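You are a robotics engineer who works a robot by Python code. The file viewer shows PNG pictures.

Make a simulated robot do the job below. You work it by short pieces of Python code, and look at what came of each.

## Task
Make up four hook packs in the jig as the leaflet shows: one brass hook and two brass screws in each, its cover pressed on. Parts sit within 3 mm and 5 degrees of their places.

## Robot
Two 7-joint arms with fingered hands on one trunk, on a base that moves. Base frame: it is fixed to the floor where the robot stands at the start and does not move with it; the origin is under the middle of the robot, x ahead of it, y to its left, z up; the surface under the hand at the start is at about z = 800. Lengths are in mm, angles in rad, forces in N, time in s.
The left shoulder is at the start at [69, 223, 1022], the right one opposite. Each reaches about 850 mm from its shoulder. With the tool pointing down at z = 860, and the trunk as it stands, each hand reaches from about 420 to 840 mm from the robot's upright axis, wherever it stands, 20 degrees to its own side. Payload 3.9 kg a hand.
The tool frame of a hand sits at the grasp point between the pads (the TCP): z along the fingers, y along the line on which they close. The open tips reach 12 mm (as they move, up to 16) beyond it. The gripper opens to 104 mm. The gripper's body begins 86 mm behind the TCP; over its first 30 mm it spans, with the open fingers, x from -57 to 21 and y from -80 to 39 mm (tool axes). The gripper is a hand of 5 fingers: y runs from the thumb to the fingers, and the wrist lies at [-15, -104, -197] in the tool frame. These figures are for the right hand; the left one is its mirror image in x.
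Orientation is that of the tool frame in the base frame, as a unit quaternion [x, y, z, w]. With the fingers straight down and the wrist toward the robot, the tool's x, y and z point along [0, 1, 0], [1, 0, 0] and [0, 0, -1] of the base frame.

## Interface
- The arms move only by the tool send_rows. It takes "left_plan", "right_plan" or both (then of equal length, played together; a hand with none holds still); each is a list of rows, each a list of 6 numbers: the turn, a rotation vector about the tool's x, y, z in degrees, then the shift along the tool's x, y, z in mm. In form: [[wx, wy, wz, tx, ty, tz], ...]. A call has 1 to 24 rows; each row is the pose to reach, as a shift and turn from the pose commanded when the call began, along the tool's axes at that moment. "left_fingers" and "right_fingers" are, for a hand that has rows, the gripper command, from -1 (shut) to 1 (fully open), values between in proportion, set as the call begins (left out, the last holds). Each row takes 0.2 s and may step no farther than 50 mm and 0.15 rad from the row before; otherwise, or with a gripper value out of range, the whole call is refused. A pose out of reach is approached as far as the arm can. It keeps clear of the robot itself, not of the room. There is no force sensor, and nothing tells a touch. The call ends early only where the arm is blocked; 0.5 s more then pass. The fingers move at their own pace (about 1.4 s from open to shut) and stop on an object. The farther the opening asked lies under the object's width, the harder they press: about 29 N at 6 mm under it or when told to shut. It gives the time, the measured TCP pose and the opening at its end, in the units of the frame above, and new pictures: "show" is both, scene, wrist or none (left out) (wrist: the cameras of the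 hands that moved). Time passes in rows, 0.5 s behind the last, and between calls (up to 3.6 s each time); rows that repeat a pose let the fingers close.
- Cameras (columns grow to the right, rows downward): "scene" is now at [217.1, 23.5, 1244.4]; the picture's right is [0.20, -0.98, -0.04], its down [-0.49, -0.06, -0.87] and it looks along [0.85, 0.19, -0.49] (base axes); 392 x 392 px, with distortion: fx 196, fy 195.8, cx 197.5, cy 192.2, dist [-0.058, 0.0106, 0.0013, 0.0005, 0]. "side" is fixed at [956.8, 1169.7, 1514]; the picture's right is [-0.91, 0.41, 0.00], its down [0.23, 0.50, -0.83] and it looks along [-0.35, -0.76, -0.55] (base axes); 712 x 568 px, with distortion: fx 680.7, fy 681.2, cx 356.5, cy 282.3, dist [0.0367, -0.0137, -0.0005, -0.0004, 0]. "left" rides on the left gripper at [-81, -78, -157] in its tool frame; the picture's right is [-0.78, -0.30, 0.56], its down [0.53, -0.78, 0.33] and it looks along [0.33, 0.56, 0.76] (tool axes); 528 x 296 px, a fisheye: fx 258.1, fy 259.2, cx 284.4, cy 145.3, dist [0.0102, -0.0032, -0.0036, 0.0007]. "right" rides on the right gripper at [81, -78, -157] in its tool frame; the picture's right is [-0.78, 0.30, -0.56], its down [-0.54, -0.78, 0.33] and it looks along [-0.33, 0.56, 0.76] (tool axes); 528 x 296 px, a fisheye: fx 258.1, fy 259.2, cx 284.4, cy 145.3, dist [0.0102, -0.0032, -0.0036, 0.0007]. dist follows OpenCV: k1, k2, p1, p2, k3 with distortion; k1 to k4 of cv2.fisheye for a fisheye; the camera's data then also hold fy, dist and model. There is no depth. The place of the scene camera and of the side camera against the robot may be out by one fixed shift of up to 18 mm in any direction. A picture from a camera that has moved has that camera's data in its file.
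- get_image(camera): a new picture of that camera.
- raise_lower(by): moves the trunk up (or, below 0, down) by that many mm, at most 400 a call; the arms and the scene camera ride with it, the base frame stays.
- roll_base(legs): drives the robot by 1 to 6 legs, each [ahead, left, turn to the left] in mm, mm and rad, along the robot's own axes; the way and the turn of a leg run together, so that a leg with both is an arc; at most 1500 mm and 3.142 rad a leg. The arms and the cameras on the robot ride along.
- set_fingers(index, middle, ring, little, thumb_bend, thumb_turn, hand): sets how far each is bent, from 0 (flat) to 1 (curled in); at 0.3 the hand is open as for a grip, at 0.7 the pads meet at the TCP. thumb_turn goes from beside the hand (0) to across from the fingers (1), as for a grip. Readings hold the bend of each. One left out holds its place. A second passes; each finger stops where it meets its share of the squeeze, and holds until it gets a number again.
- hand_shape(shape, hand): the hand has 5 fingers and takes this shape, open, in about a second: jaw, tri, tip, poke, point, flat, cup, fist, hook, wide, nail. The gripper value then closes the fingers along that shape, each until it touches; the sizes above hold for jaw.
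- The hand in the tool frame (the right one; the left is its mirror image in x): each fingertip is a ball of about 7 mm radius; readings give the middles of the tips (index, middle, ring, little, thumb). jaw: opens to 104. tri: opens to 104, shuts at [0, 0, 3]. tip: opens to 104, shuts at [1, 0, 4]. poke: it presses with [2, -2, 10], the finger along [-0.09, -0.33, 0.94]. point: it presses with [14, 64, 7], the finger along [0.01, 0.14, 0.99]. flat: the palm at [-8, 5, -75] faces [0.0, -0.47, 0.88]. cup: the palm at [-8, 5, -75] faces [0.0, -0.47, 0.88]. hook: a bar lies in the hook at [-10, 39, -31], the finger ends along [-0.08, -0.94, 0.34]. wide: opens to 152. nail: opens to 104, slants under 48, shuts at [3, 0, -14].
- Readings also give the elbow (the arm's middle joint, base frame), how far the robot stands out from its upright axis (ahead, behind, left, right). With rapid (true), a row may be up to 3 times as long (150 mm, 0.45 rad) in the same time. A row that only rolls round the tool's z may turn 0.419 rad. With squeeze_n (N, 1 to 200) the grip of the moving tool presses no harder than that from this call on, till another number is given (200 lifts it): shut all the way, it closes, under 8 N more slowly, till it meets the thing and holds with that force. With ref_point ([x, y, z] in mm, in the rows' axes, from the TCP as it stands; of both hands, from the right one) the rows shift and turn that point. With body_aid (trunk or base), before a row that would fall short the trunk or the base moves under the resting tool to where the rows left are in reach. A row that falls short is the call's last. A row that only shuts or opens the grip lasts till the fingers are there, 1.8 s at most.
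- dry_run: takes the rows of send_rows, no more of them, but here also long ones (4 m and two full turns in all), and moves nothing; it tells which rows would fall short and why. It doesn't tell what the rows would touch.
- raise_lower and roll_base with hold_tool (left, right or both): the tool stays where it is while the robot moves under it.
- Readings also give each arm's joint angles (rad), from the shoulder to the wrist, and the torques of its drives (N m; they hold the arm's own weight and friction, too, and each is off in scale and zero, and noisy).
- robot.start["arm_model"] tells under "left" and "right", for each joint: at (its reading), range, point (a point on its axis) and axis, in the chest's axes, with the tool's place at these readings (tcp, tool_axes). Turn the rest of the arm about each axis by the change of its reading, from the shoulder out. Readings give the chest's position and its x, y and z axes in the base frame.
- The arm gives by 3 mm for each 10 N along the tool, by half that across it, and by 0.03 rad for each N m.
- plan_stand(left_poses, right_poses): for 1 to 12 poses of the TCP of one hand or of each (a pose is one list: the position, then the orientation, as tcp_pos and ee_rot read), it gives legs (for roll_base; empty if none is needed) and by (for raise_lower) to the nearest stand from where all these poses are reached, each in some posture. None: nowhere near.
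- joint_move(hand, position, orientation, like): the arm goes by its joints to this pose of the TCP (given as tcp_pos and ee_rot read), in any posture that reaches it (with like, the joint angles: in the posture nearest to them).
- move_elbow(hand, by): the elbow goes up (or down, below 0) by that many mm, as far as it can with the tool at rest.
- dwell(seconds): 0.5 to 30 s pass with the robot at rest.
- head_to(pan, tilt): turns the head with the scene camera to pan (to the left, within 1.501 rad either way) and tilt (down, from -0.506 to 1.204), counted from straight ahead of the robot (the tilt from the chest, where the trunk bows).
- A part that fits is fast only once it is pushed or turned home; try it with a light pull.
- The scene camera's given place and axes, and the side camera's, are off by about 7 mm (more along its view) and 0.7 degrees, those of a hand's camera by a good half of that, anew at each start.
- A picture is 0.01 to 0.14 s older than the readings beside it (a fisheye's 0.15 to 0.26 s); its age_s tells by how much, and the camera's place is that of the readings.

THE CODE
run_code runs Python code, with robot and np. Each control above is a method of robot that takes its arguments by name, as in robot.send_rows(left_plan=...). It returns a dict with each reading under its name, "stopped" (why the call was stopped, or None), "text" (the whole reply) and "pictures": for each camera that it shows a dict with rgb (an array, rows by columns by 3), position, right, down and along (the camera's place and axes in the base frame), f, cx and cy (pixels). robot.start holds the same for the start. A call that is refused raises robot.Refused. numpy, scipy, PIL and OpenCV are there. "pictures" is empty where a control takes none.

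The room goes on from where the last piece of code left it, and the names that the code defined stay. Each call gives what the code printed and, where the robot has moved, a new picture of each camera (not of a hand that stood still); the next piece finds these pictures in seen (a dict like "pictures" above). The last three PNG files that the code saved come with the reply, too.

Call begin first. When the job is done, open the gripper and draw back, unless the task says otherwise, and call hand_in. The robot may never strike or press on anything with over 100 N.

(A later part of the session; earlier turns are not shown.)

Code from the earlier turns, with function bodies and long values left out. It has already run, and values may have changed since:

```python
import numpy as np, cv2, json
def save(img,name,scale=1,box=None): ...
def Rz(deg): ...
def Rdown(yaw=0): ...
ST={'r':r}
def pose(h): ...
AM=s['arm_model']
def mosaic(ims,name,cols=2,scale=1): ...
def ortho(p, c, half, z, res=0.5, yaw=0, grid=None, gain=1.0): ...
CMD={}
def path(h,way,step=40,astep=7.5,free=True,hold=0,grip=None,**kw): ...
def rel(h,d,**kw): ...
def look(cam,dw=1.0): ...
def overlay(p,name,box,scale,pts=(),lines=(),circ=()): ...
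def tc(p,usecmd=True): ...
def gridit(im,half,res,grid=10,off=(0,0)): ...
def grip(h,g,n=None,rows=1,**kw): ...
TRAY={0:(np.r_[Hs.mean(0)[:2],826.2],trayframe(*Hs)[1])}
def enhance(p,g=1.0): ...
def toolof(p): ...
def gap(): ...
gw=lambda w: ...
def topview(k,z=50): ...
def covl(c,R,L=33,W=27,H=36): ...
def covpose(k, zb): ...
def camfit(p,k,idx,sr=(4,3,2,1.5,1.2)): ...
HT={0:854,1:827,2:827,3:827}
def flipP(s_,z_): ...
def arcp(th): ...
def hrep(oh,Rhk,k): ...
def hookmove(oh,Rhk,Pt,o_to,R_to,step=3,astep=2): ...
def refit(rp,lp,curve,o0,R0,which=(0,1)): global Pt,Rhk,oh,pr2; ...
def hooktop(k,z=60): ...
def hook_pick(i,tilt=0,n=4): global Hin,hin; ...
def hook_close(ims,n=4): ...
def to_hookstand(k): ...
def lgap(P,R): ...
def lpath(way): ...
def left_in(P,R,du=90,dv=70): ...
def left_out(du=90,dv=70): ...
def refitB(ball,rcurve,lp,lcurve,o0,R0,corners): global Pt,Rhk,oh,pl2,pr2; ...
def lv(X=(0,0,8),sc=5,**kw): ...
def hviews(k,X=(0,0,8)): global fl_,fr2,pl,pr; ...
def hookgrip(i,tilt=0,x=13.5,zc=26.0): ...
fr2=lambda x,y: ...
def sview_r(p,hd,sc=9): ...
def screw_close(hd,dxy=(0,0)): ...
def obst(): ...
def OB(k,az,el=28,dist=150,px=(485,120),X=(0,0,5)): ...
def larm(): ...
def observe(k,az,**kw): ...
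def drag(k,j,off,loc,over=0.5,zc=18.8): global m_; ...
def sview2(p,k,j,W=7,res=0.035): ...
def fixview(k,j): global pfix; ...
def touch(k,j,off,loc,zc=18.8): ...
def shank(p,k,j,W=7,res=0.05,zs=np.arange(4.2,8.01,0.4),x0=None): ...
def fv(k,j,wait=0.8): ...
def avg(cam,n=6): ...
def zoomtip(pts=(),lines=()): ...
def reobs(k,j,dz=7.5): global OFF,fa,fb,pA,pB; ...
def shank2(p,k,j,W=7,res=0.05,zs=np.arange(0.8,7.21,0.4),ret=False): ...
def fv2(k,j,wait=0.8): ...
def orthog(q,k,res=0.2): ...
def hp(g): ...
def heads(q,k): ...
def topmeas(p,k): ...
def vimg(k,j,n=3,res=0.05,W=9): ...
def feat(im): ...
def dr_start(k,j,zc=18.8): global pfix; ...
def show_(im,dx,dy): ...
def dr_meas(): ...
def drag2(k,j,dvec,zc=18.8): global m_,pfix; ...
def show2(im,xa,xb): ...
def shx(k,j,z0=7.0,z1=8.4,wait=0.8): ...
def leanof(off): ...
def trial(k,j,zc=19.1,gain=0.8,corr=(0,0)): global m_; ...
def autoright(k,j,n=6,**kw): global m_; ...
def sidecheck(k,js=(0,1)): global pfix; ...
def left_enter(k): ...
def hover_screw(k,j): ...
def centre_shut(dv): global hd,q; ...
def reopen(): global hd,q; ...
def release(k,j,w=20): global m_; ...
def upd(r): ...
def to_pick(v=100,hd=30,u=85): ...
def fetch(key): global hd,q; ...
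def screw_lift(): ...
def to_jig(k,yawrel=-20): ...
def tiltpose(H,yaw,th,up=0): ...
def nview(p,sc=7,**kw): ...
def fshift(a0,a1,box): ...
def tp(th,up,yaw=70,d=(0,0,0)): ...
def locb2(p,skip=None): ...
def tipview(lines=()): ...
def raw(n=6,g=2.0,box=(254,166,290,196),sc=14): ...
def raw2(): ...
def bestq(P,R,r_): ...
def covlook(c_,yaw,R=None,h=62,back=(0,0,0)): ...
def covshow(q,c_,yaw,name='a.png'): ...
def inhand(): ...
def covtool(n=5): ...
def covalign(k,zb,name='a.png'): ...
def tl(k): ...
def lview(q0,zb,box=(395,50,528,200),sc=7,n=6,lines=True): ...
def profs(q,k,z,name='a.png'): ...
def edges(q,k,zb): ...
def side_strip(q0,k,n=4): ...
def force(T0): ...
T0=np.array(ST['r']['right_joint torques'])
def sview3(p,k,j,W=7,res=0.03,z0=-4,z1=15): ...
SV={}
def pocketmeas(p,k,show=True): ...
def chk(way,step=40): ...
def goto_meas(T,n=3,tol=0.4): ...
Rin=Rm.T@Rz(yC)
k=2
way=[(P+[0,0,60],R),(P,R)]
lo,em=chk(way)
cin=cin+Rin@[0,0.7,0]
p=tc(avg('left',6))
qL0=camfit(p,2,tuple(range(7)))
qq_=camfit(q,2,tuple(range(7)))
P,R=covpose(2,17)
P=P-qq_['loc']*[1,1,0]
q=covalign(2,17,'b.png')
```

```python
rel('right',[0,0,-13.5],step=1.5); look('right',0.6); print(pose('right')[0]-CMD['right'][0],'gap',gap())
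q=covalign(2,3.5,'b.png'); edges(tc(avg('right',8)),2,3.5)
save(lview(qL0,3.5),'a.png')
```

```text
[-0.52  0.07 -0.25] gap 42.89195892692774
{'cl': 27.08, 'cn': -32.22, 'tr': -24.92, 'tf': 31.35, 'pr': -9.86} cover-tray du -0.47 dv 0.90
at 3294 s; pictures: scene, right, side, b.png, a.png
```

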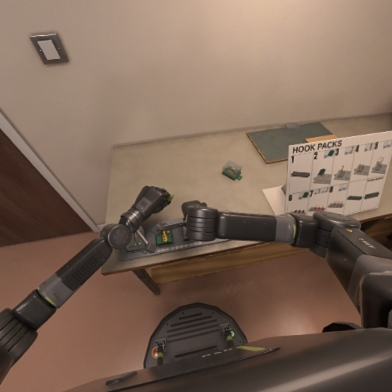

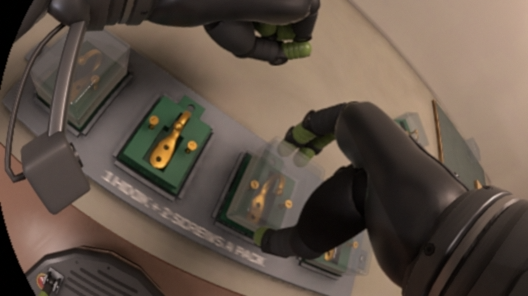

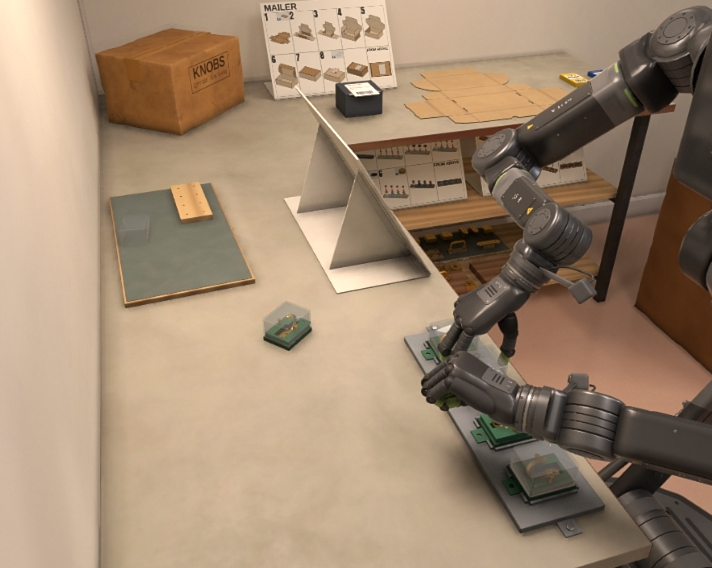

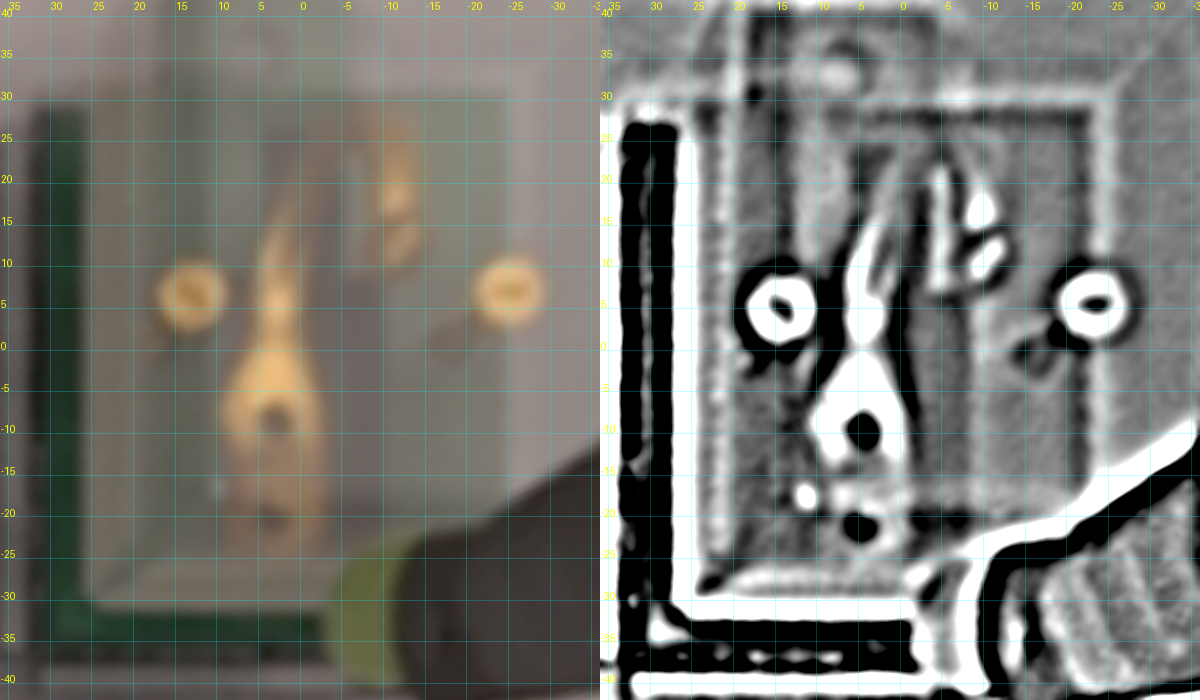

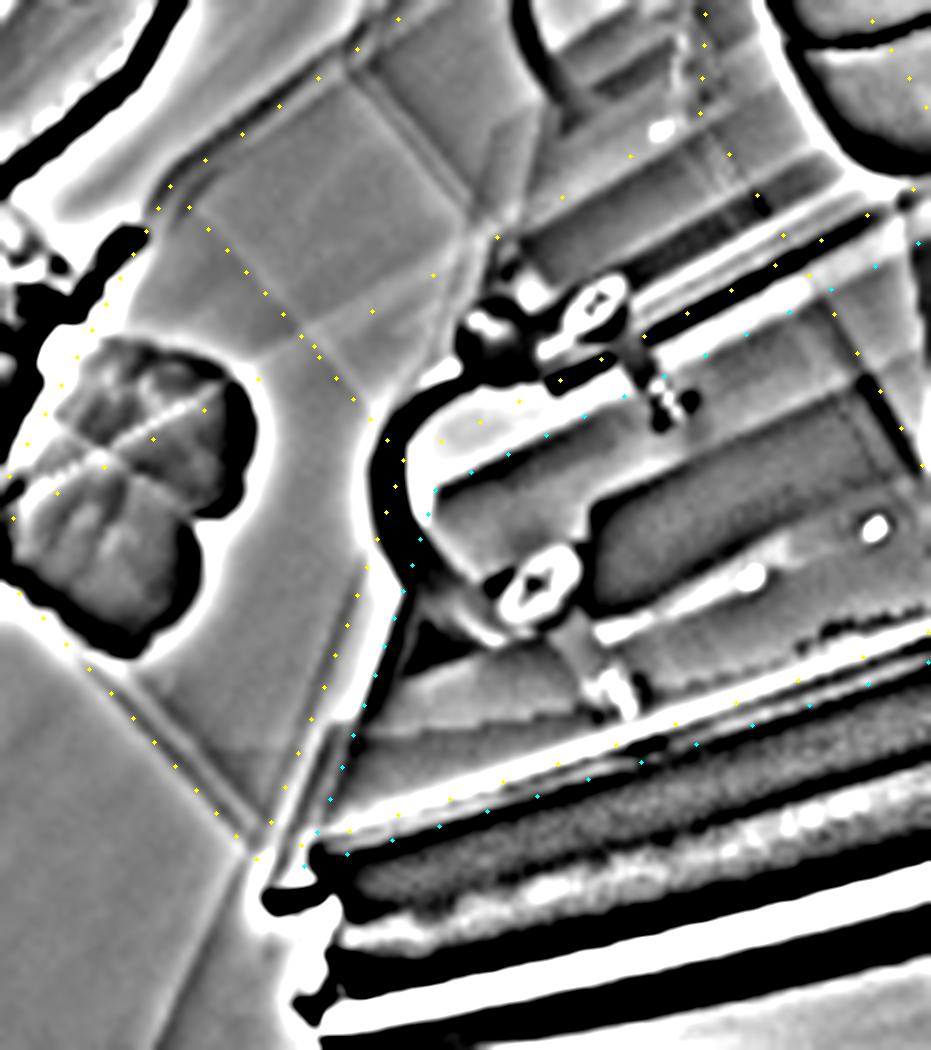

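```python
ims=[side_strip(qL0,2)]; P35=CMD['right'][0].copy(); R35=CMD['right'][1].copy()
def rd(tag=''):
    print(tag,'dz cmd %.1f'%(CMD['right'][0][2]-P35[2]),'meas-cmd',np.round(pose('right')[0]-CMD['right'][0],1),'F',np.round(force(T0),1),'w',ST['r']['right_gripper_width'])
rel('right',[0,0,-1.4],step=0.35); T0=np.array(ST['r']['right_joint torques'])
for d in (2.8,2.1,2.1):
    rel('right',[0,0,-d],step=0.35); look('left',0.5); ims.append(side_strip(qL0,2)); rd()
mosaic(ims,'a.png',2)
```

```text
dz cmd -4.2 meas-cmd [-0.3 -1.8  0.5] F [0.8 0.  0.3] w 61.0
 dz cmd -6.3 meas-cmd [ 0.7 -0.6  0.2] F [-0.8 -1.1  0.5] w 59.5
 dz cmd -8.4 meas-cmd [-0.3 -1.9  0.8] F [ 1.4  0.4 -1.2] w 59.8
at 3302 s; pictures: scene, right, side, a.png
```

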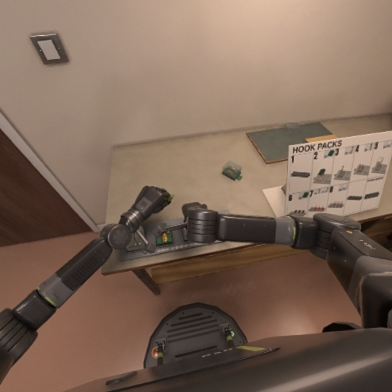

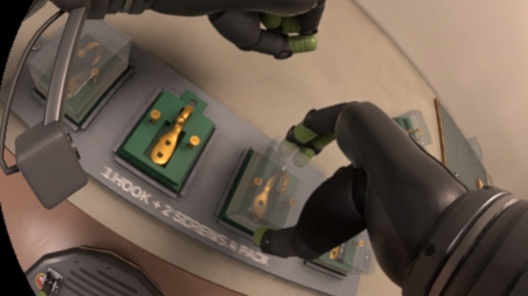

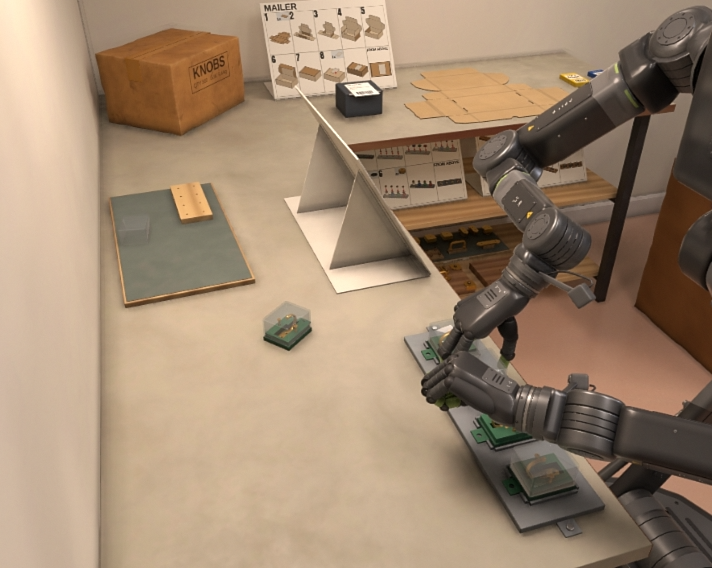

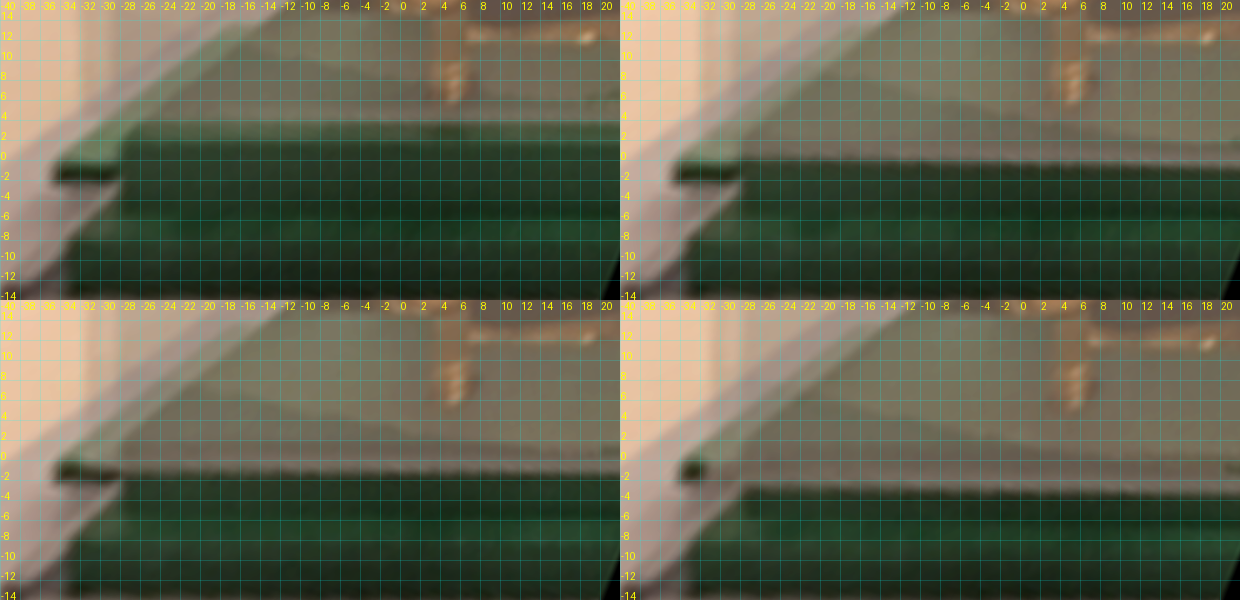

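```python
ims=[]
for d in (1.75,1.75,1.4,1.05):
    rel('right',[0,0,-d],step=0.35); look('left',0.5); ims.append(side_strip(qL0,2)); rd()
mosaic(ims,'a.png',2)
q=dict(qL0); q['rgb']=avg('left',8)['rgb']; mosaic([sview3(q,2,0),sview3(q,2,1),inhand()],'b.png',3)
```

```text
dz cmd -10.1 meas-cmd [-0.7 -0.9 -0.2] F [ 0.7  0.7 -1.2] w 59.8
 dz cmd -11.9 meas-cmd [ 0.9 -0.2  0.8] F [-0.8 -0.6  0.5] w 59.8
 dz cmd -13.3 meas-cmd [ 0.7 -0.   1.7] F [-0.8 -0.1  0.2] w 59.8
 dz cmd -14.3 meas-cmd [-0.5 -1.4  1.1] F [-2.1 -0.9 -0.4] w 59.8
at 3308 s; pictures: scene, right, side, a.png
```

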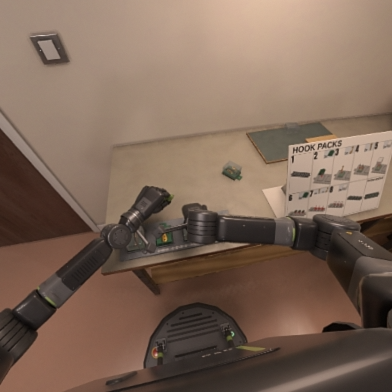

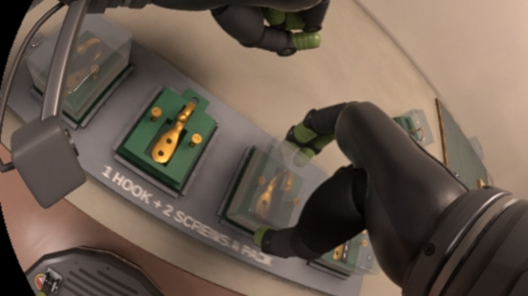

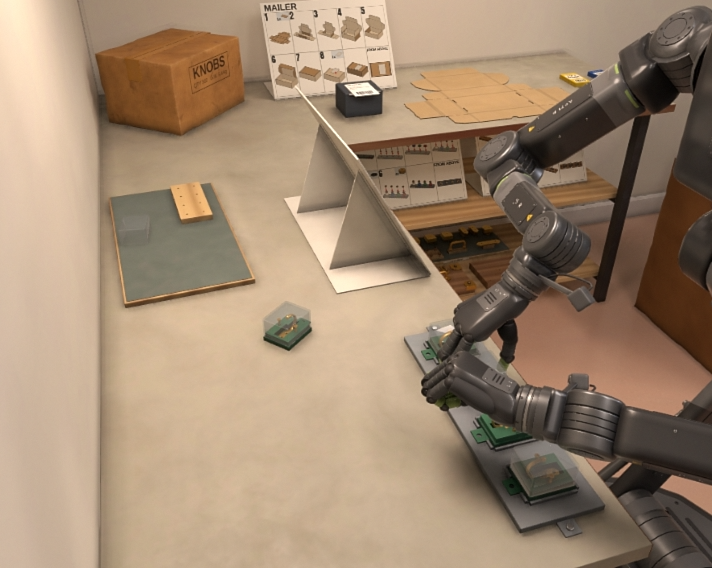

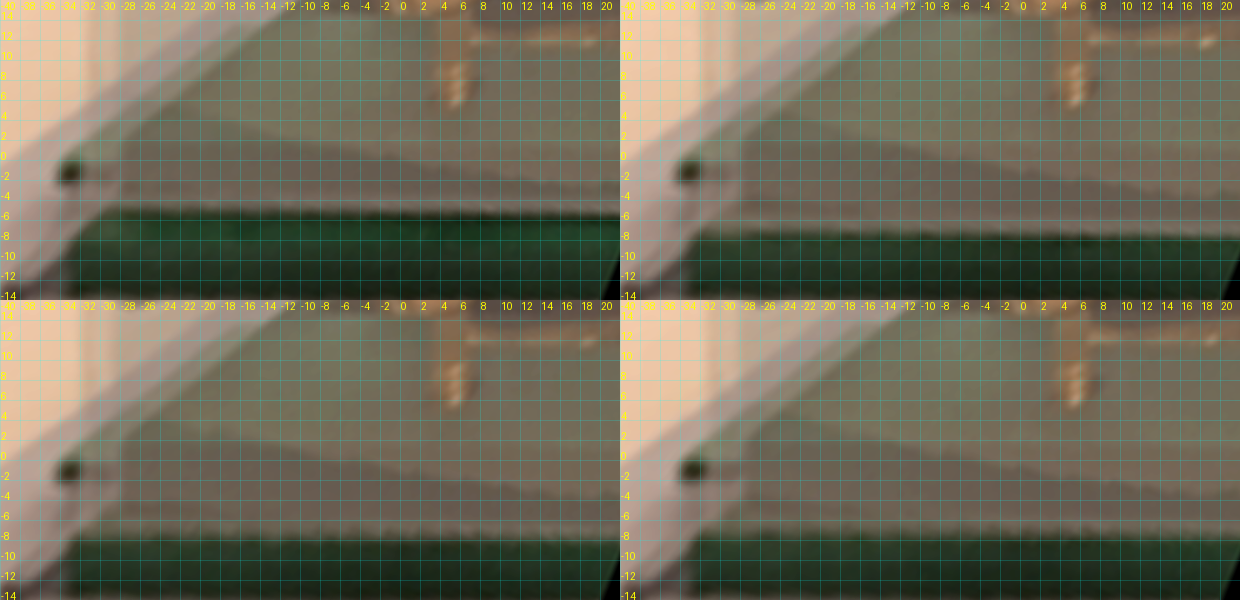

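```python
def scr(kk=None):
    kk=k if kk is None else kk
    q=dict(qL0); q['rgb']=avg('left',8)['rgb']; return [sview3(q,kk,0,res=0.04),sview3(q,kk,1,res=0.04)]
S0=scr()
for n_ in (11,14,17,20):
    upd(robot.send_rows(right_plan=[[0.]*6]*2,squeeze_n=n_)); rd('n%d'%n_)
ims=[side_strip(qL0,2)]
for d in (2,2,2):
    rel('right',[0,0,-d],step=0.4); look('left',0.5); ims.append(side_strip(qL0,2)); rd()
mosaic(ims,'a.png',2); mosaic(S0+scr(),'b.png',4); save(inhand(),'c.png')
```

```text
n11 dz cmd -14.3 meas-cmd [-0.7 -1.3  1.1] F [-1.5 -1.5 -0.7] w 59.8
n14 dz cmd -14.3 meas-cmd [-0.4 -1.4  0.9] F [ 3.1  1.3 -5.6] w 58.3
n17 dz cmd -14.3 meas-cmd [-0.3 -1.5  1. ] F [ 0.7  0.1 -2.9] w 58.8
n20 dz cmd -14.3 meas-cmd [-0.3 -1.3  1. ] F [-0.7 -1.4 -3.6] w 58.6
 dz cmd -16.3 meas-cmd [-0.3 -1.3  2.8] F [ 0.5  0.7 -4.6] w 58.8
 dz cmd -18.3 meas-cmd [ 1.  -0.5  4.2] F [-0.3  0.8 -7.7] w 59.4
 dz cmd -20.3 meas-cmd [ 1.1 -0.6  5.6] F [-1.  -0.4 -9. ] w 58.3
at 3316 s; pictures: scene, side, a.png, b.png, c.png
```

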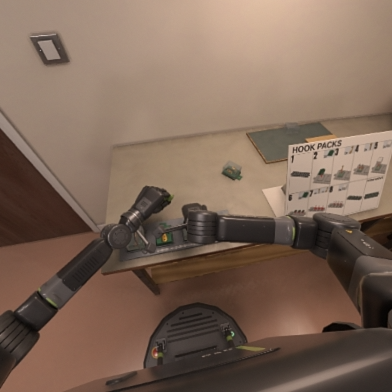

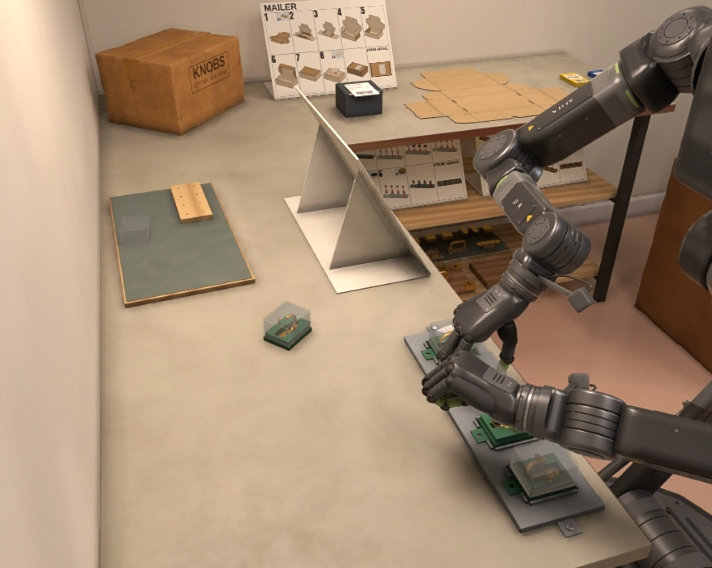

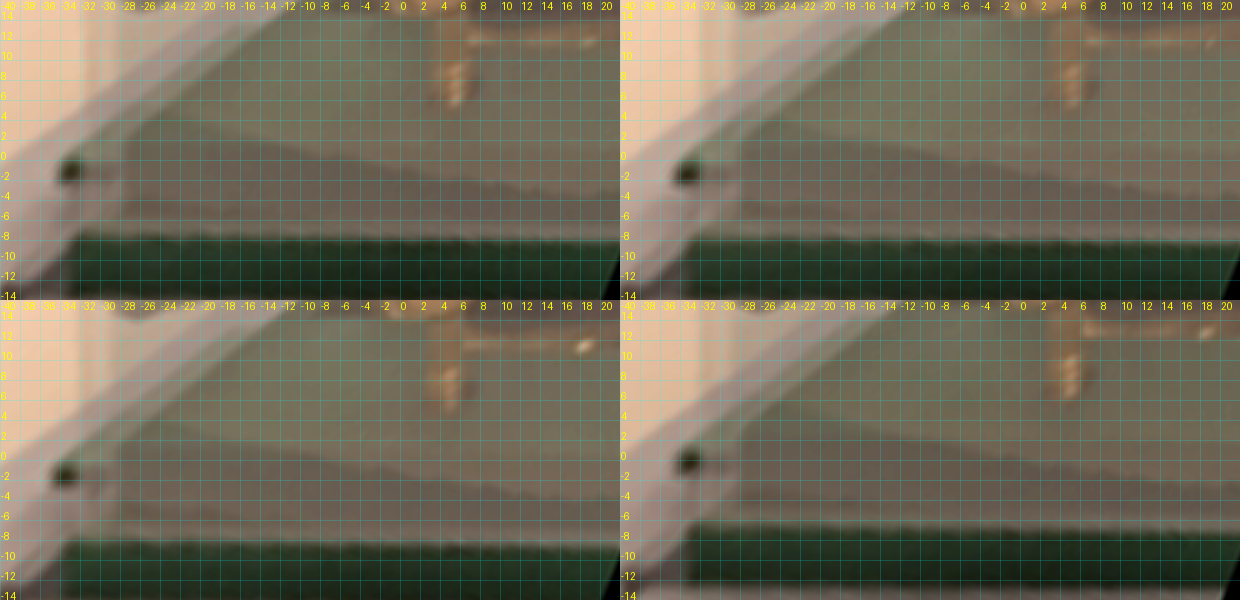

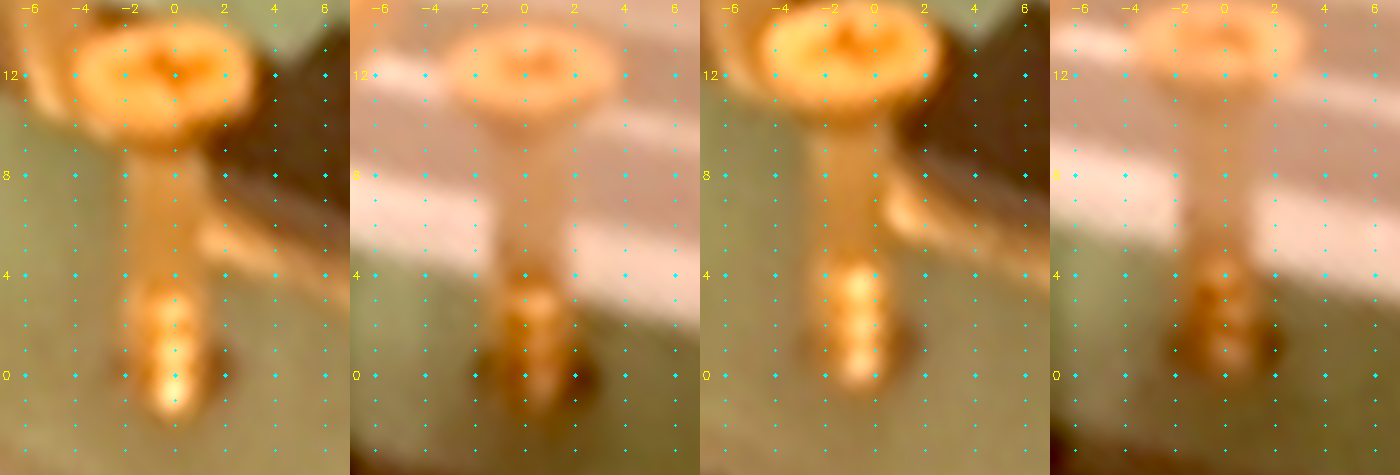

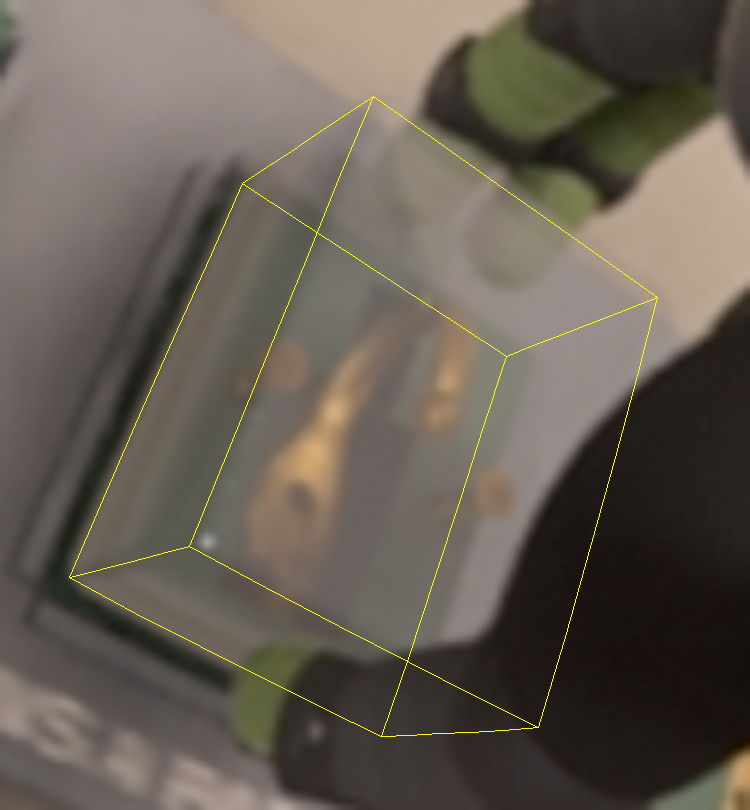

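```python
rel('right',[0,0,-2.8],step=0.4); upd(robot.dwell(seconds=1.0)); rd('peak'); ims=[side_strip(qL0,2)]
rel('right',[0,0,9.0],step=0.4); rd('eased'); look('left',0.5); ims.append(side_strip(qL0,2))
for d in (1.5,1.5):
    rel('right',[0,0,d],step=0.25); look('left',0.5); rd('pull'); ims.append(side_strip(qL0,2))
mosaic(ims,'a.png',2); mosaic(scr(),'b.png',4)
```

```text
FELL SHORT [-0.12 -0.63  9.7 ]
t: 3318.1
left_tcp_pos: [591.1, 567.7, 873.7]
left_ee_rot: [0.872, 0.258, 0.221, 0.353]
left_gripper_width: 0.0
left_shape: fist
left_bend: [1.0, 1.0, 1.0, 1.0, 0.86, 0.85]
left_fingertips: [[-5.9, -5.3, -58.0], [9.4, -6.8, -57.5], [23.6, -8.9, -61.9], [37.3, -9.9, -67.0], [-19.9, 18.2, -20.0]]
left_joint angles: [0.438, 0.482, -0.922, 1.553, 1.309, 0.016, -0.881]
left_joint torques: [12.14, 3.13,
peak dz cmd -13.5 meas-cmd [0.  0.1 0. ] F [  0.5   1.4 -13.7] w 59.2
FELL SHORT [-0.2  0.3 -8.5]
t: 3324.5
left_tcp_pos: [592.4, 568.7, 873.3]
left_ee_rot: [0.873, 0.258, 0.22, 0.351]
left_gripper_width: 0.0
left_shape: fist
left_bend: [1.0, 1.0, 1.0, 1.0, 0.86, 0.85]
left_fingertips: [[-5.9, -5.3, -58.0], [9.4, -6.8, -57.5], [23.6, -8.9, -61.9], [37.3, -9.9, -67.0], [-19.9, 18.2, -20.0]]
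left_joint angles: [0.433, 0.476, -0.913, 1.553, 1.306, 0.009, -0.885]
left_joint torques: [11.65, 1.86, 
eased dz cmd -13.0 meas-cmd [0. 0. 0.] F [ 2.2  0.8 -1.4] w 59.2
pull dz cmd -11.5 meas-cmd [ 0.7  1.4 -0.5] F [-0.3  0.8  1.2] w 59.1
pull dz cmd -10.0 meas-cmd [ 1.3 -0.6 -0.7] F [ 0.   0.3 -0.1] w 58.8
at 3329 s; pictures: scene, right, side, a.png, b.png
```

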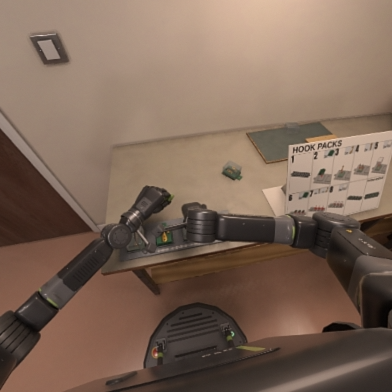

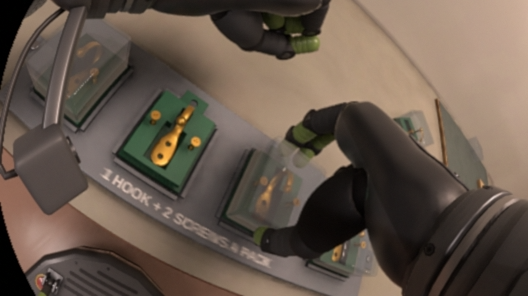

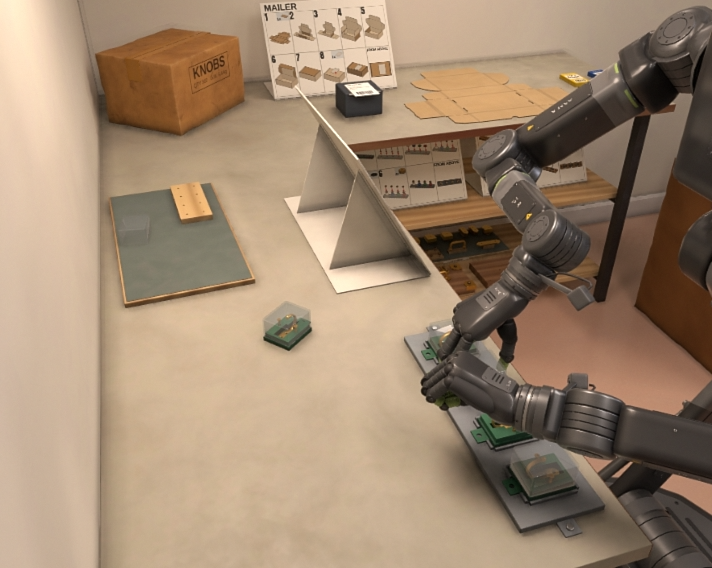

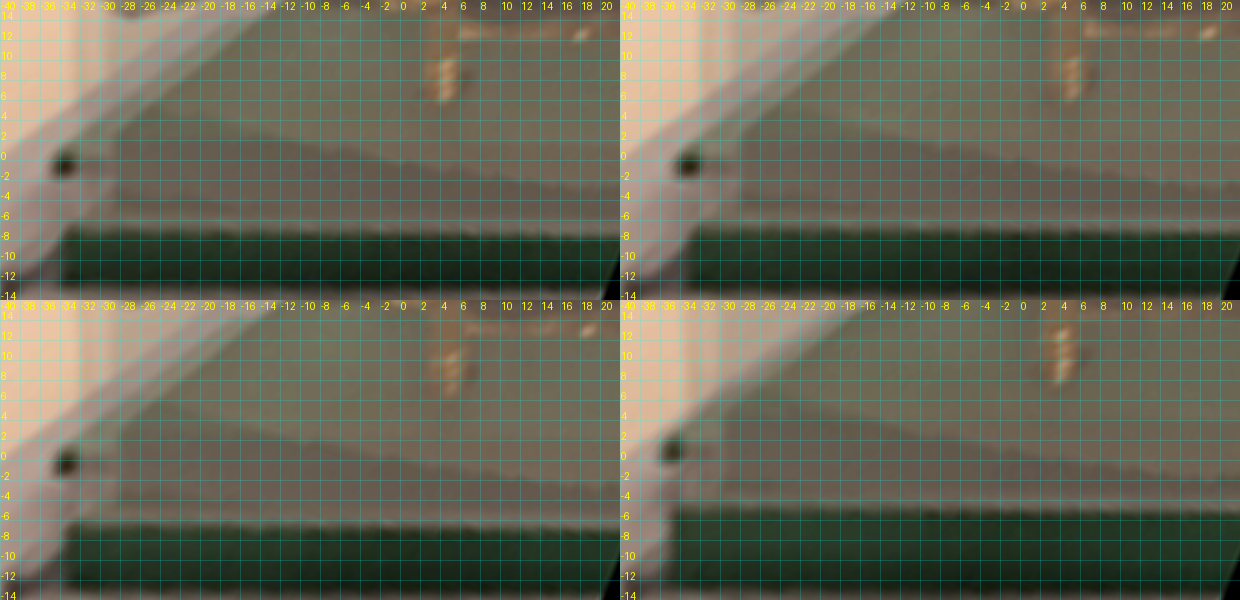

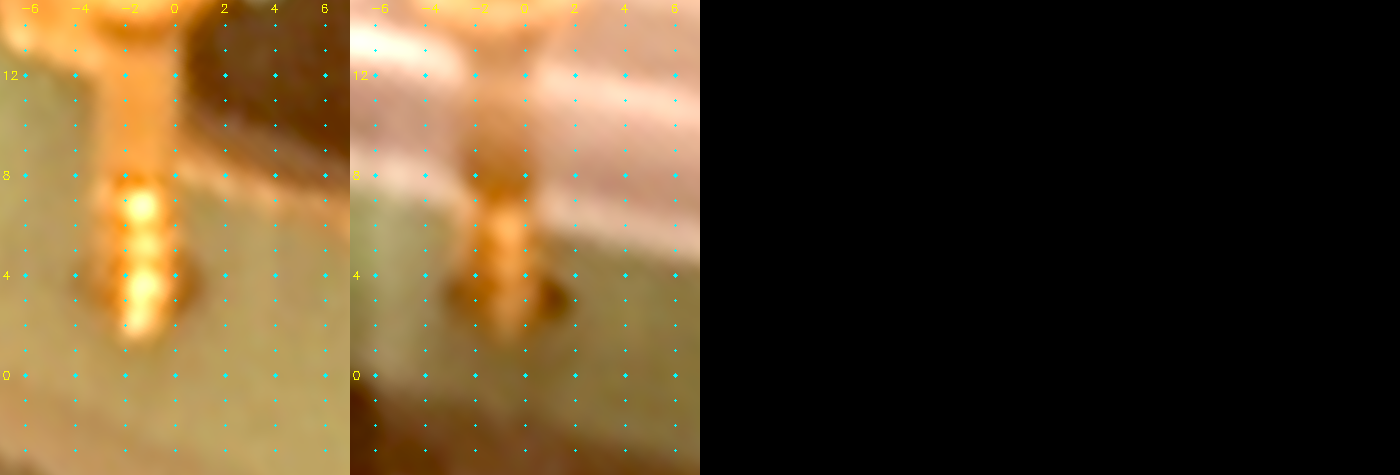

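```python
upd(robot.dwell(seconds=1.0)); ims=[side_strip(qL0,2)]
rel('right',[0,0,-2.6],step=0.2); look('left',0.5); rd('down'); ims.append(side_strip(qL0,2))
for n_ in (14,9,5,3):
    upd(robot.send_rows(right_plan=[[0.]*6]*2,squeeze_n=n_))
ims.append(side_strip(qL0,2)); S1=scr()
grip('right',gw(84),rows=4); ims.append(side_strip(qL0,2))
rel('right',[0,0,40],step=5)
mosaic(ims,'a.png',2); mosaic(S1+scr(),'b.png',4); HT[2]=855
```

```text
down dz cmd -12.6 meas-cmd [ 1.6 -0.2 -0.9] F [-0.1  0.4 -0.5] w 58.6
at 3340 s; pictures: scene, right, side, a.png, b.png
```

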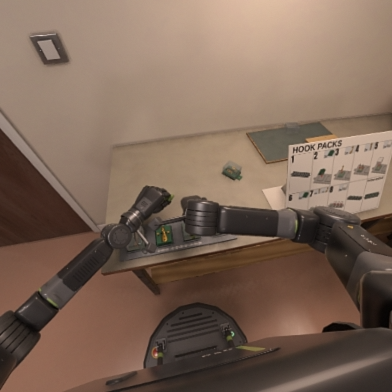

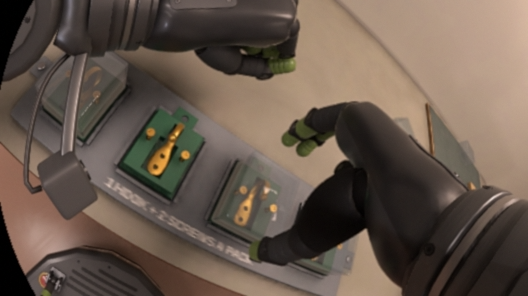

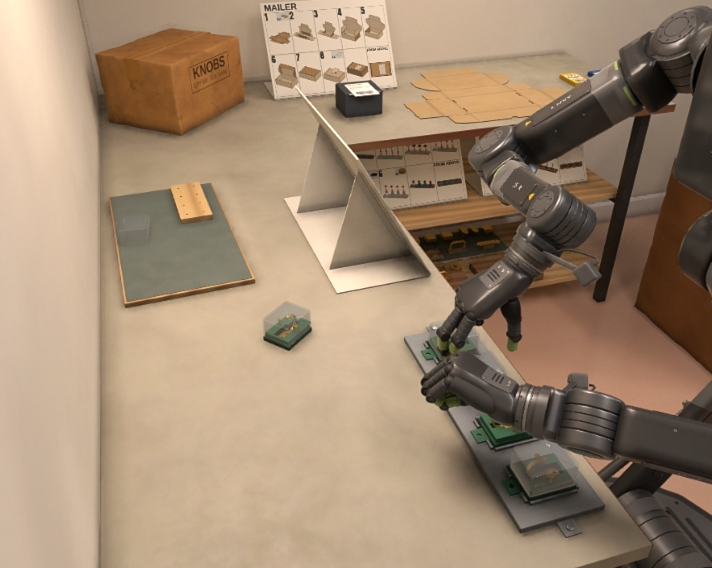

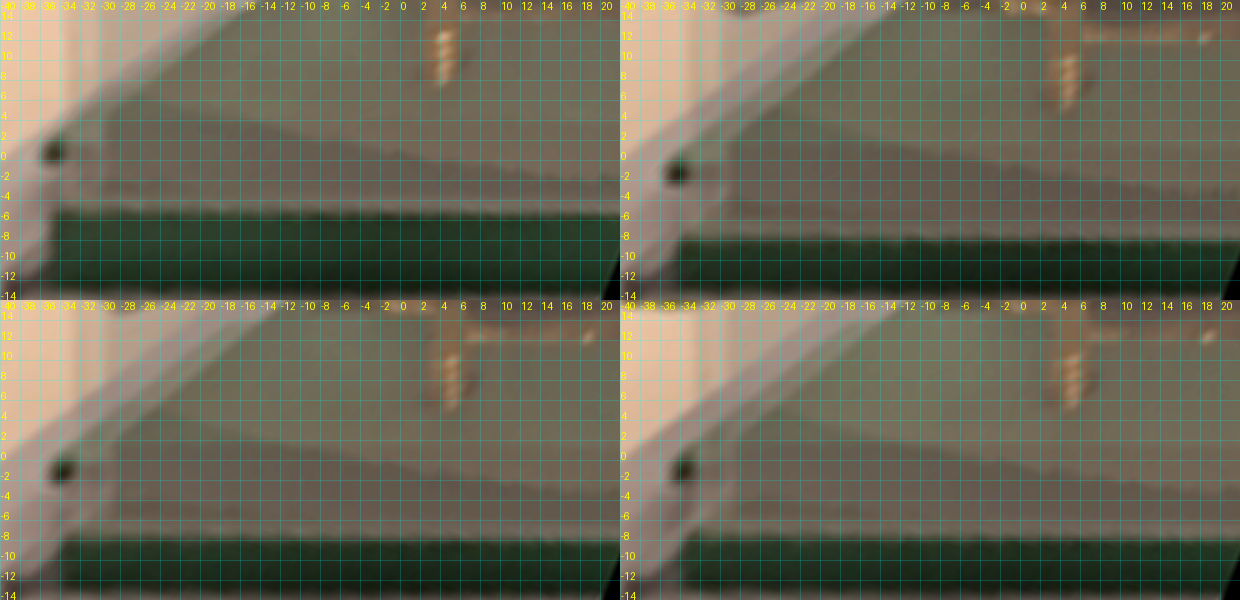

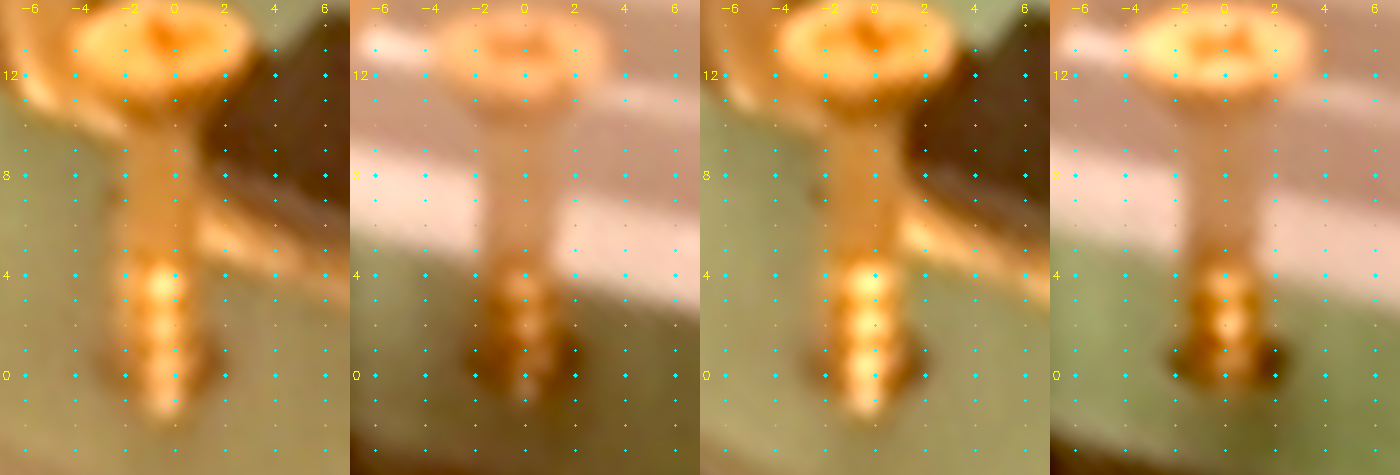

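```python
SV[(2,118)]=dict(qL0); SV[(2,118)]['rgb']=avg('left',10)['rgb']
observe(2,74); SV[(2,74)]=tc(avg('left',10))
mosaic([sview3(SV[(2,az)],2,j_,z1=16,z0=-3) for j_ in (0,1) for az in (118,74)],'b.png',4)
left_out()
m_=topview(2,z=56); pT2=tc(avg('right',8)); q,h_=pocketmeas(pT2,2)
c_,yaw=TRAY[2]; mosaic([gridit(ortho(enhance(q),c_,(36,30),c_[2]+z_,0.1,yaw),(36,30),0.1,5) for z_ in (0,11.5)],'a.png',2)
```

```text
left elbow up 1017.8
obs 74 gap 31 arm 23 tclear 149
path gap 43 lclear 34 table 57
resync left [-4.4  -2.18 -5.02] [0.   0.22 0.06]
gap 138 tclear 290 lclear 171
cc 0.26 [ 5.  -0.2] heads du,dv,dia,bright [[0.0, 0.0, 0.0, 139.58], [4.9, -0.12, 7.74, 225.57]]
pocket far 8.14 near -26.46 left 10.62 right -9.02 heads [[1.22, -1.4, 8.39], [0.46, -0.72, 8.09]] cam uv [ -0.2  -2.4 220.4]
at 3350 s; pictures: scene, right, left, side, b.png, a.png
```

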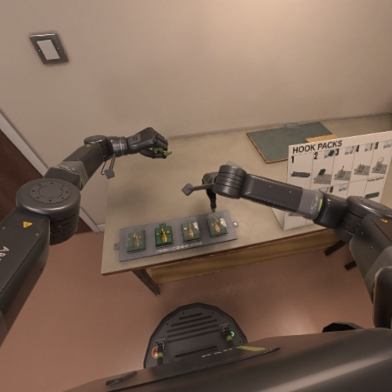

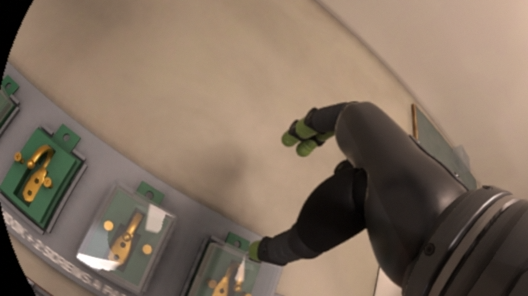

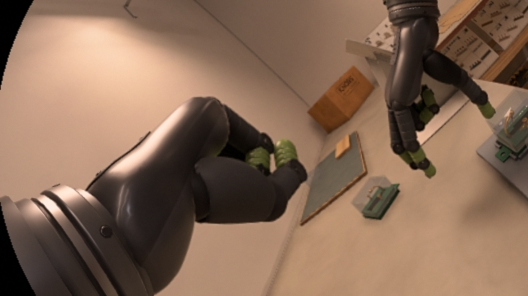

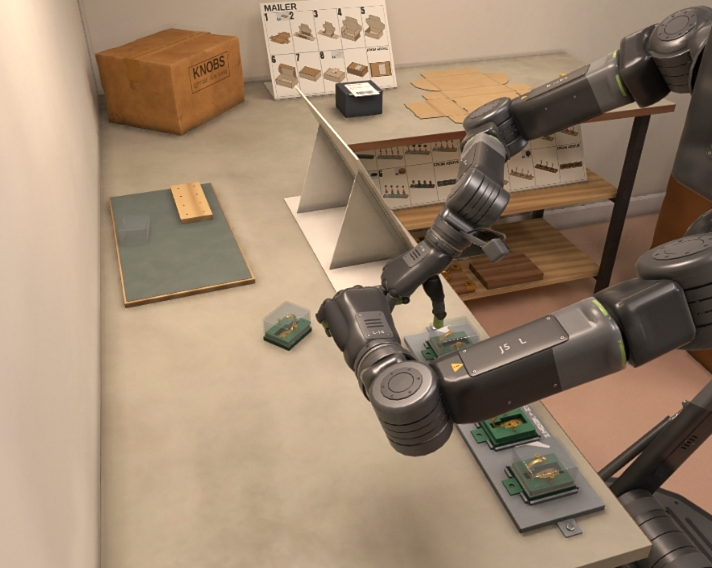

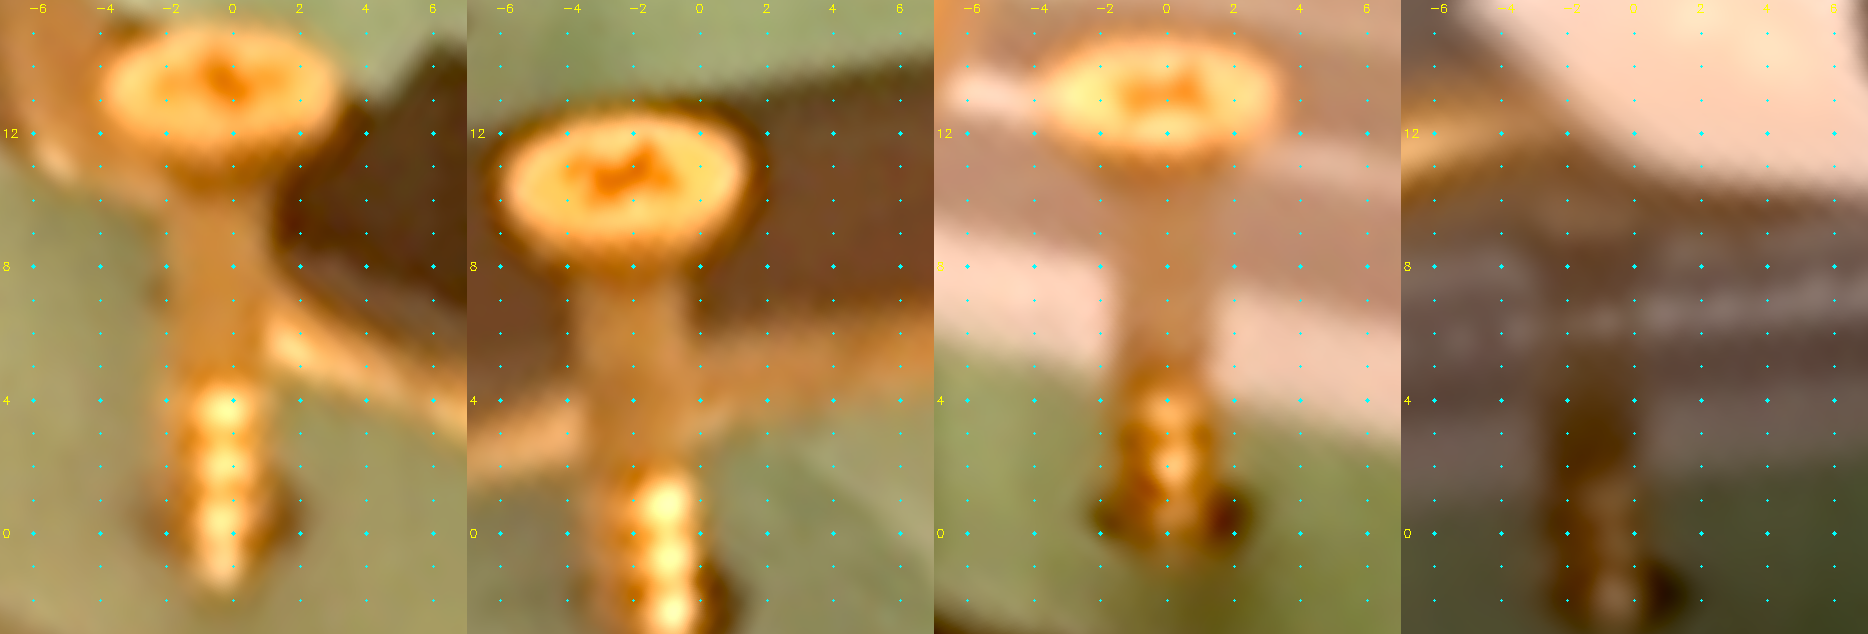

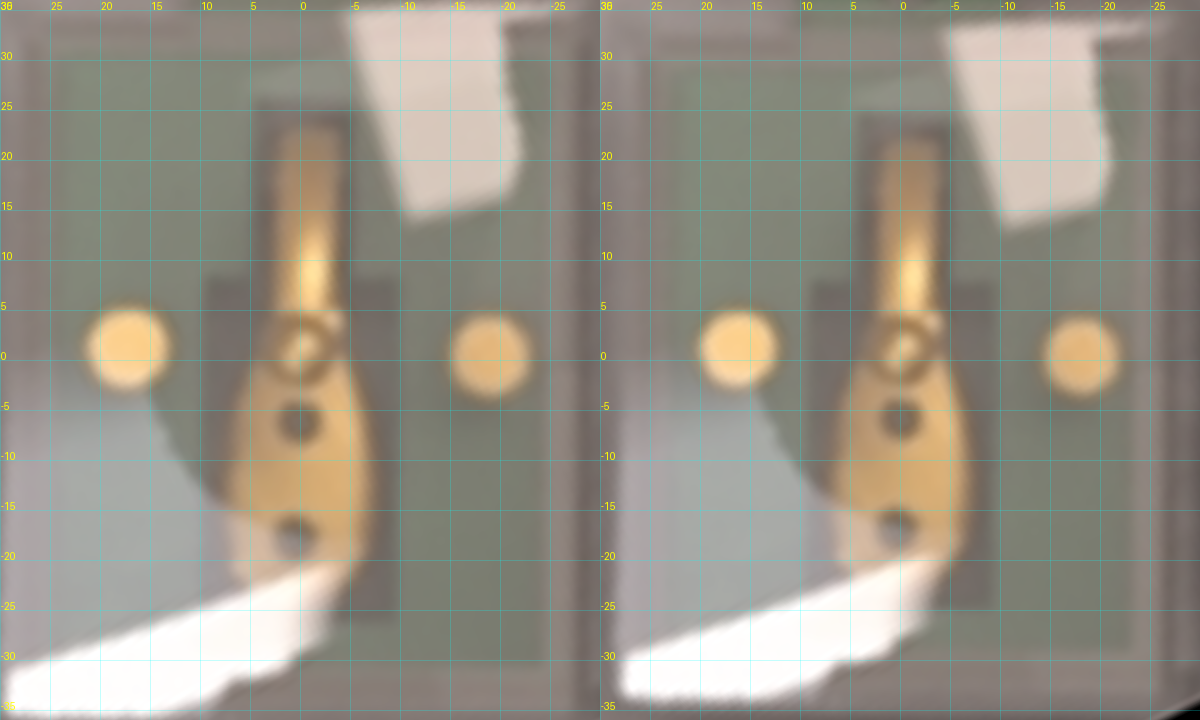

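```python
k=2; c_,yaw=TRAY[2]; print('loc',q['position']-pT2['position'])
offT=pT2['position']-q['position']   # true tray = TRAY + offT (robot frame)
Rg=Rdown(yaw); cTop=c_+offT+[0,0,27.8]; T=cTop+[0,0,-10.5]+Rg@[0.6,-0.3,0]
grip('right',gw(80),n=4)
path('right',[(T+[0,0,45],Rg)],step=15); goto_meas(T+[0,0,45],1)
left_enter(2); observe(2,118)
p=tc(avg('left',6)); SV[(2,118,'b')]=p
rel('right',[0,0,-45],step=5); goto_meas(T,3,tol=0.7)
qr=tc(avg('right',6)); Pm,Rm=toolof(qr); cin=Rm.T@(cTop-Pm); Rin=Rm.T@Rz(yaw); print(cin)
mosaic([overlay(enhance(qr),None,(215,120,340,255),6,lines=covl(cTop,Rz(yaw),32.5,26)),side_strip(p,2)],'a.png',2)
```

```text
loc [ 0.06 -0.81  0.  ]
err [-0.27 -1.05  0.4 ]
path gap 140 lclear 171 table 182
gap 172 tclear 348 lclear 243
left joints [1.382, 1.061, -1.628, 1.726, 0.82, 0.155, 0.4]
left elbow up 1033.4
obs 118 gap 44 arm 19 tclear 129
err [ 1.03  1.05 -0.9 ]
err [-0.57 -0.95  1.1 ]
err [ 0.43  0.45 -0.7 ]
[ -1.02   1.02 -11.17]
at 3369 s; pictures: scene, right, left, side, a.png
```

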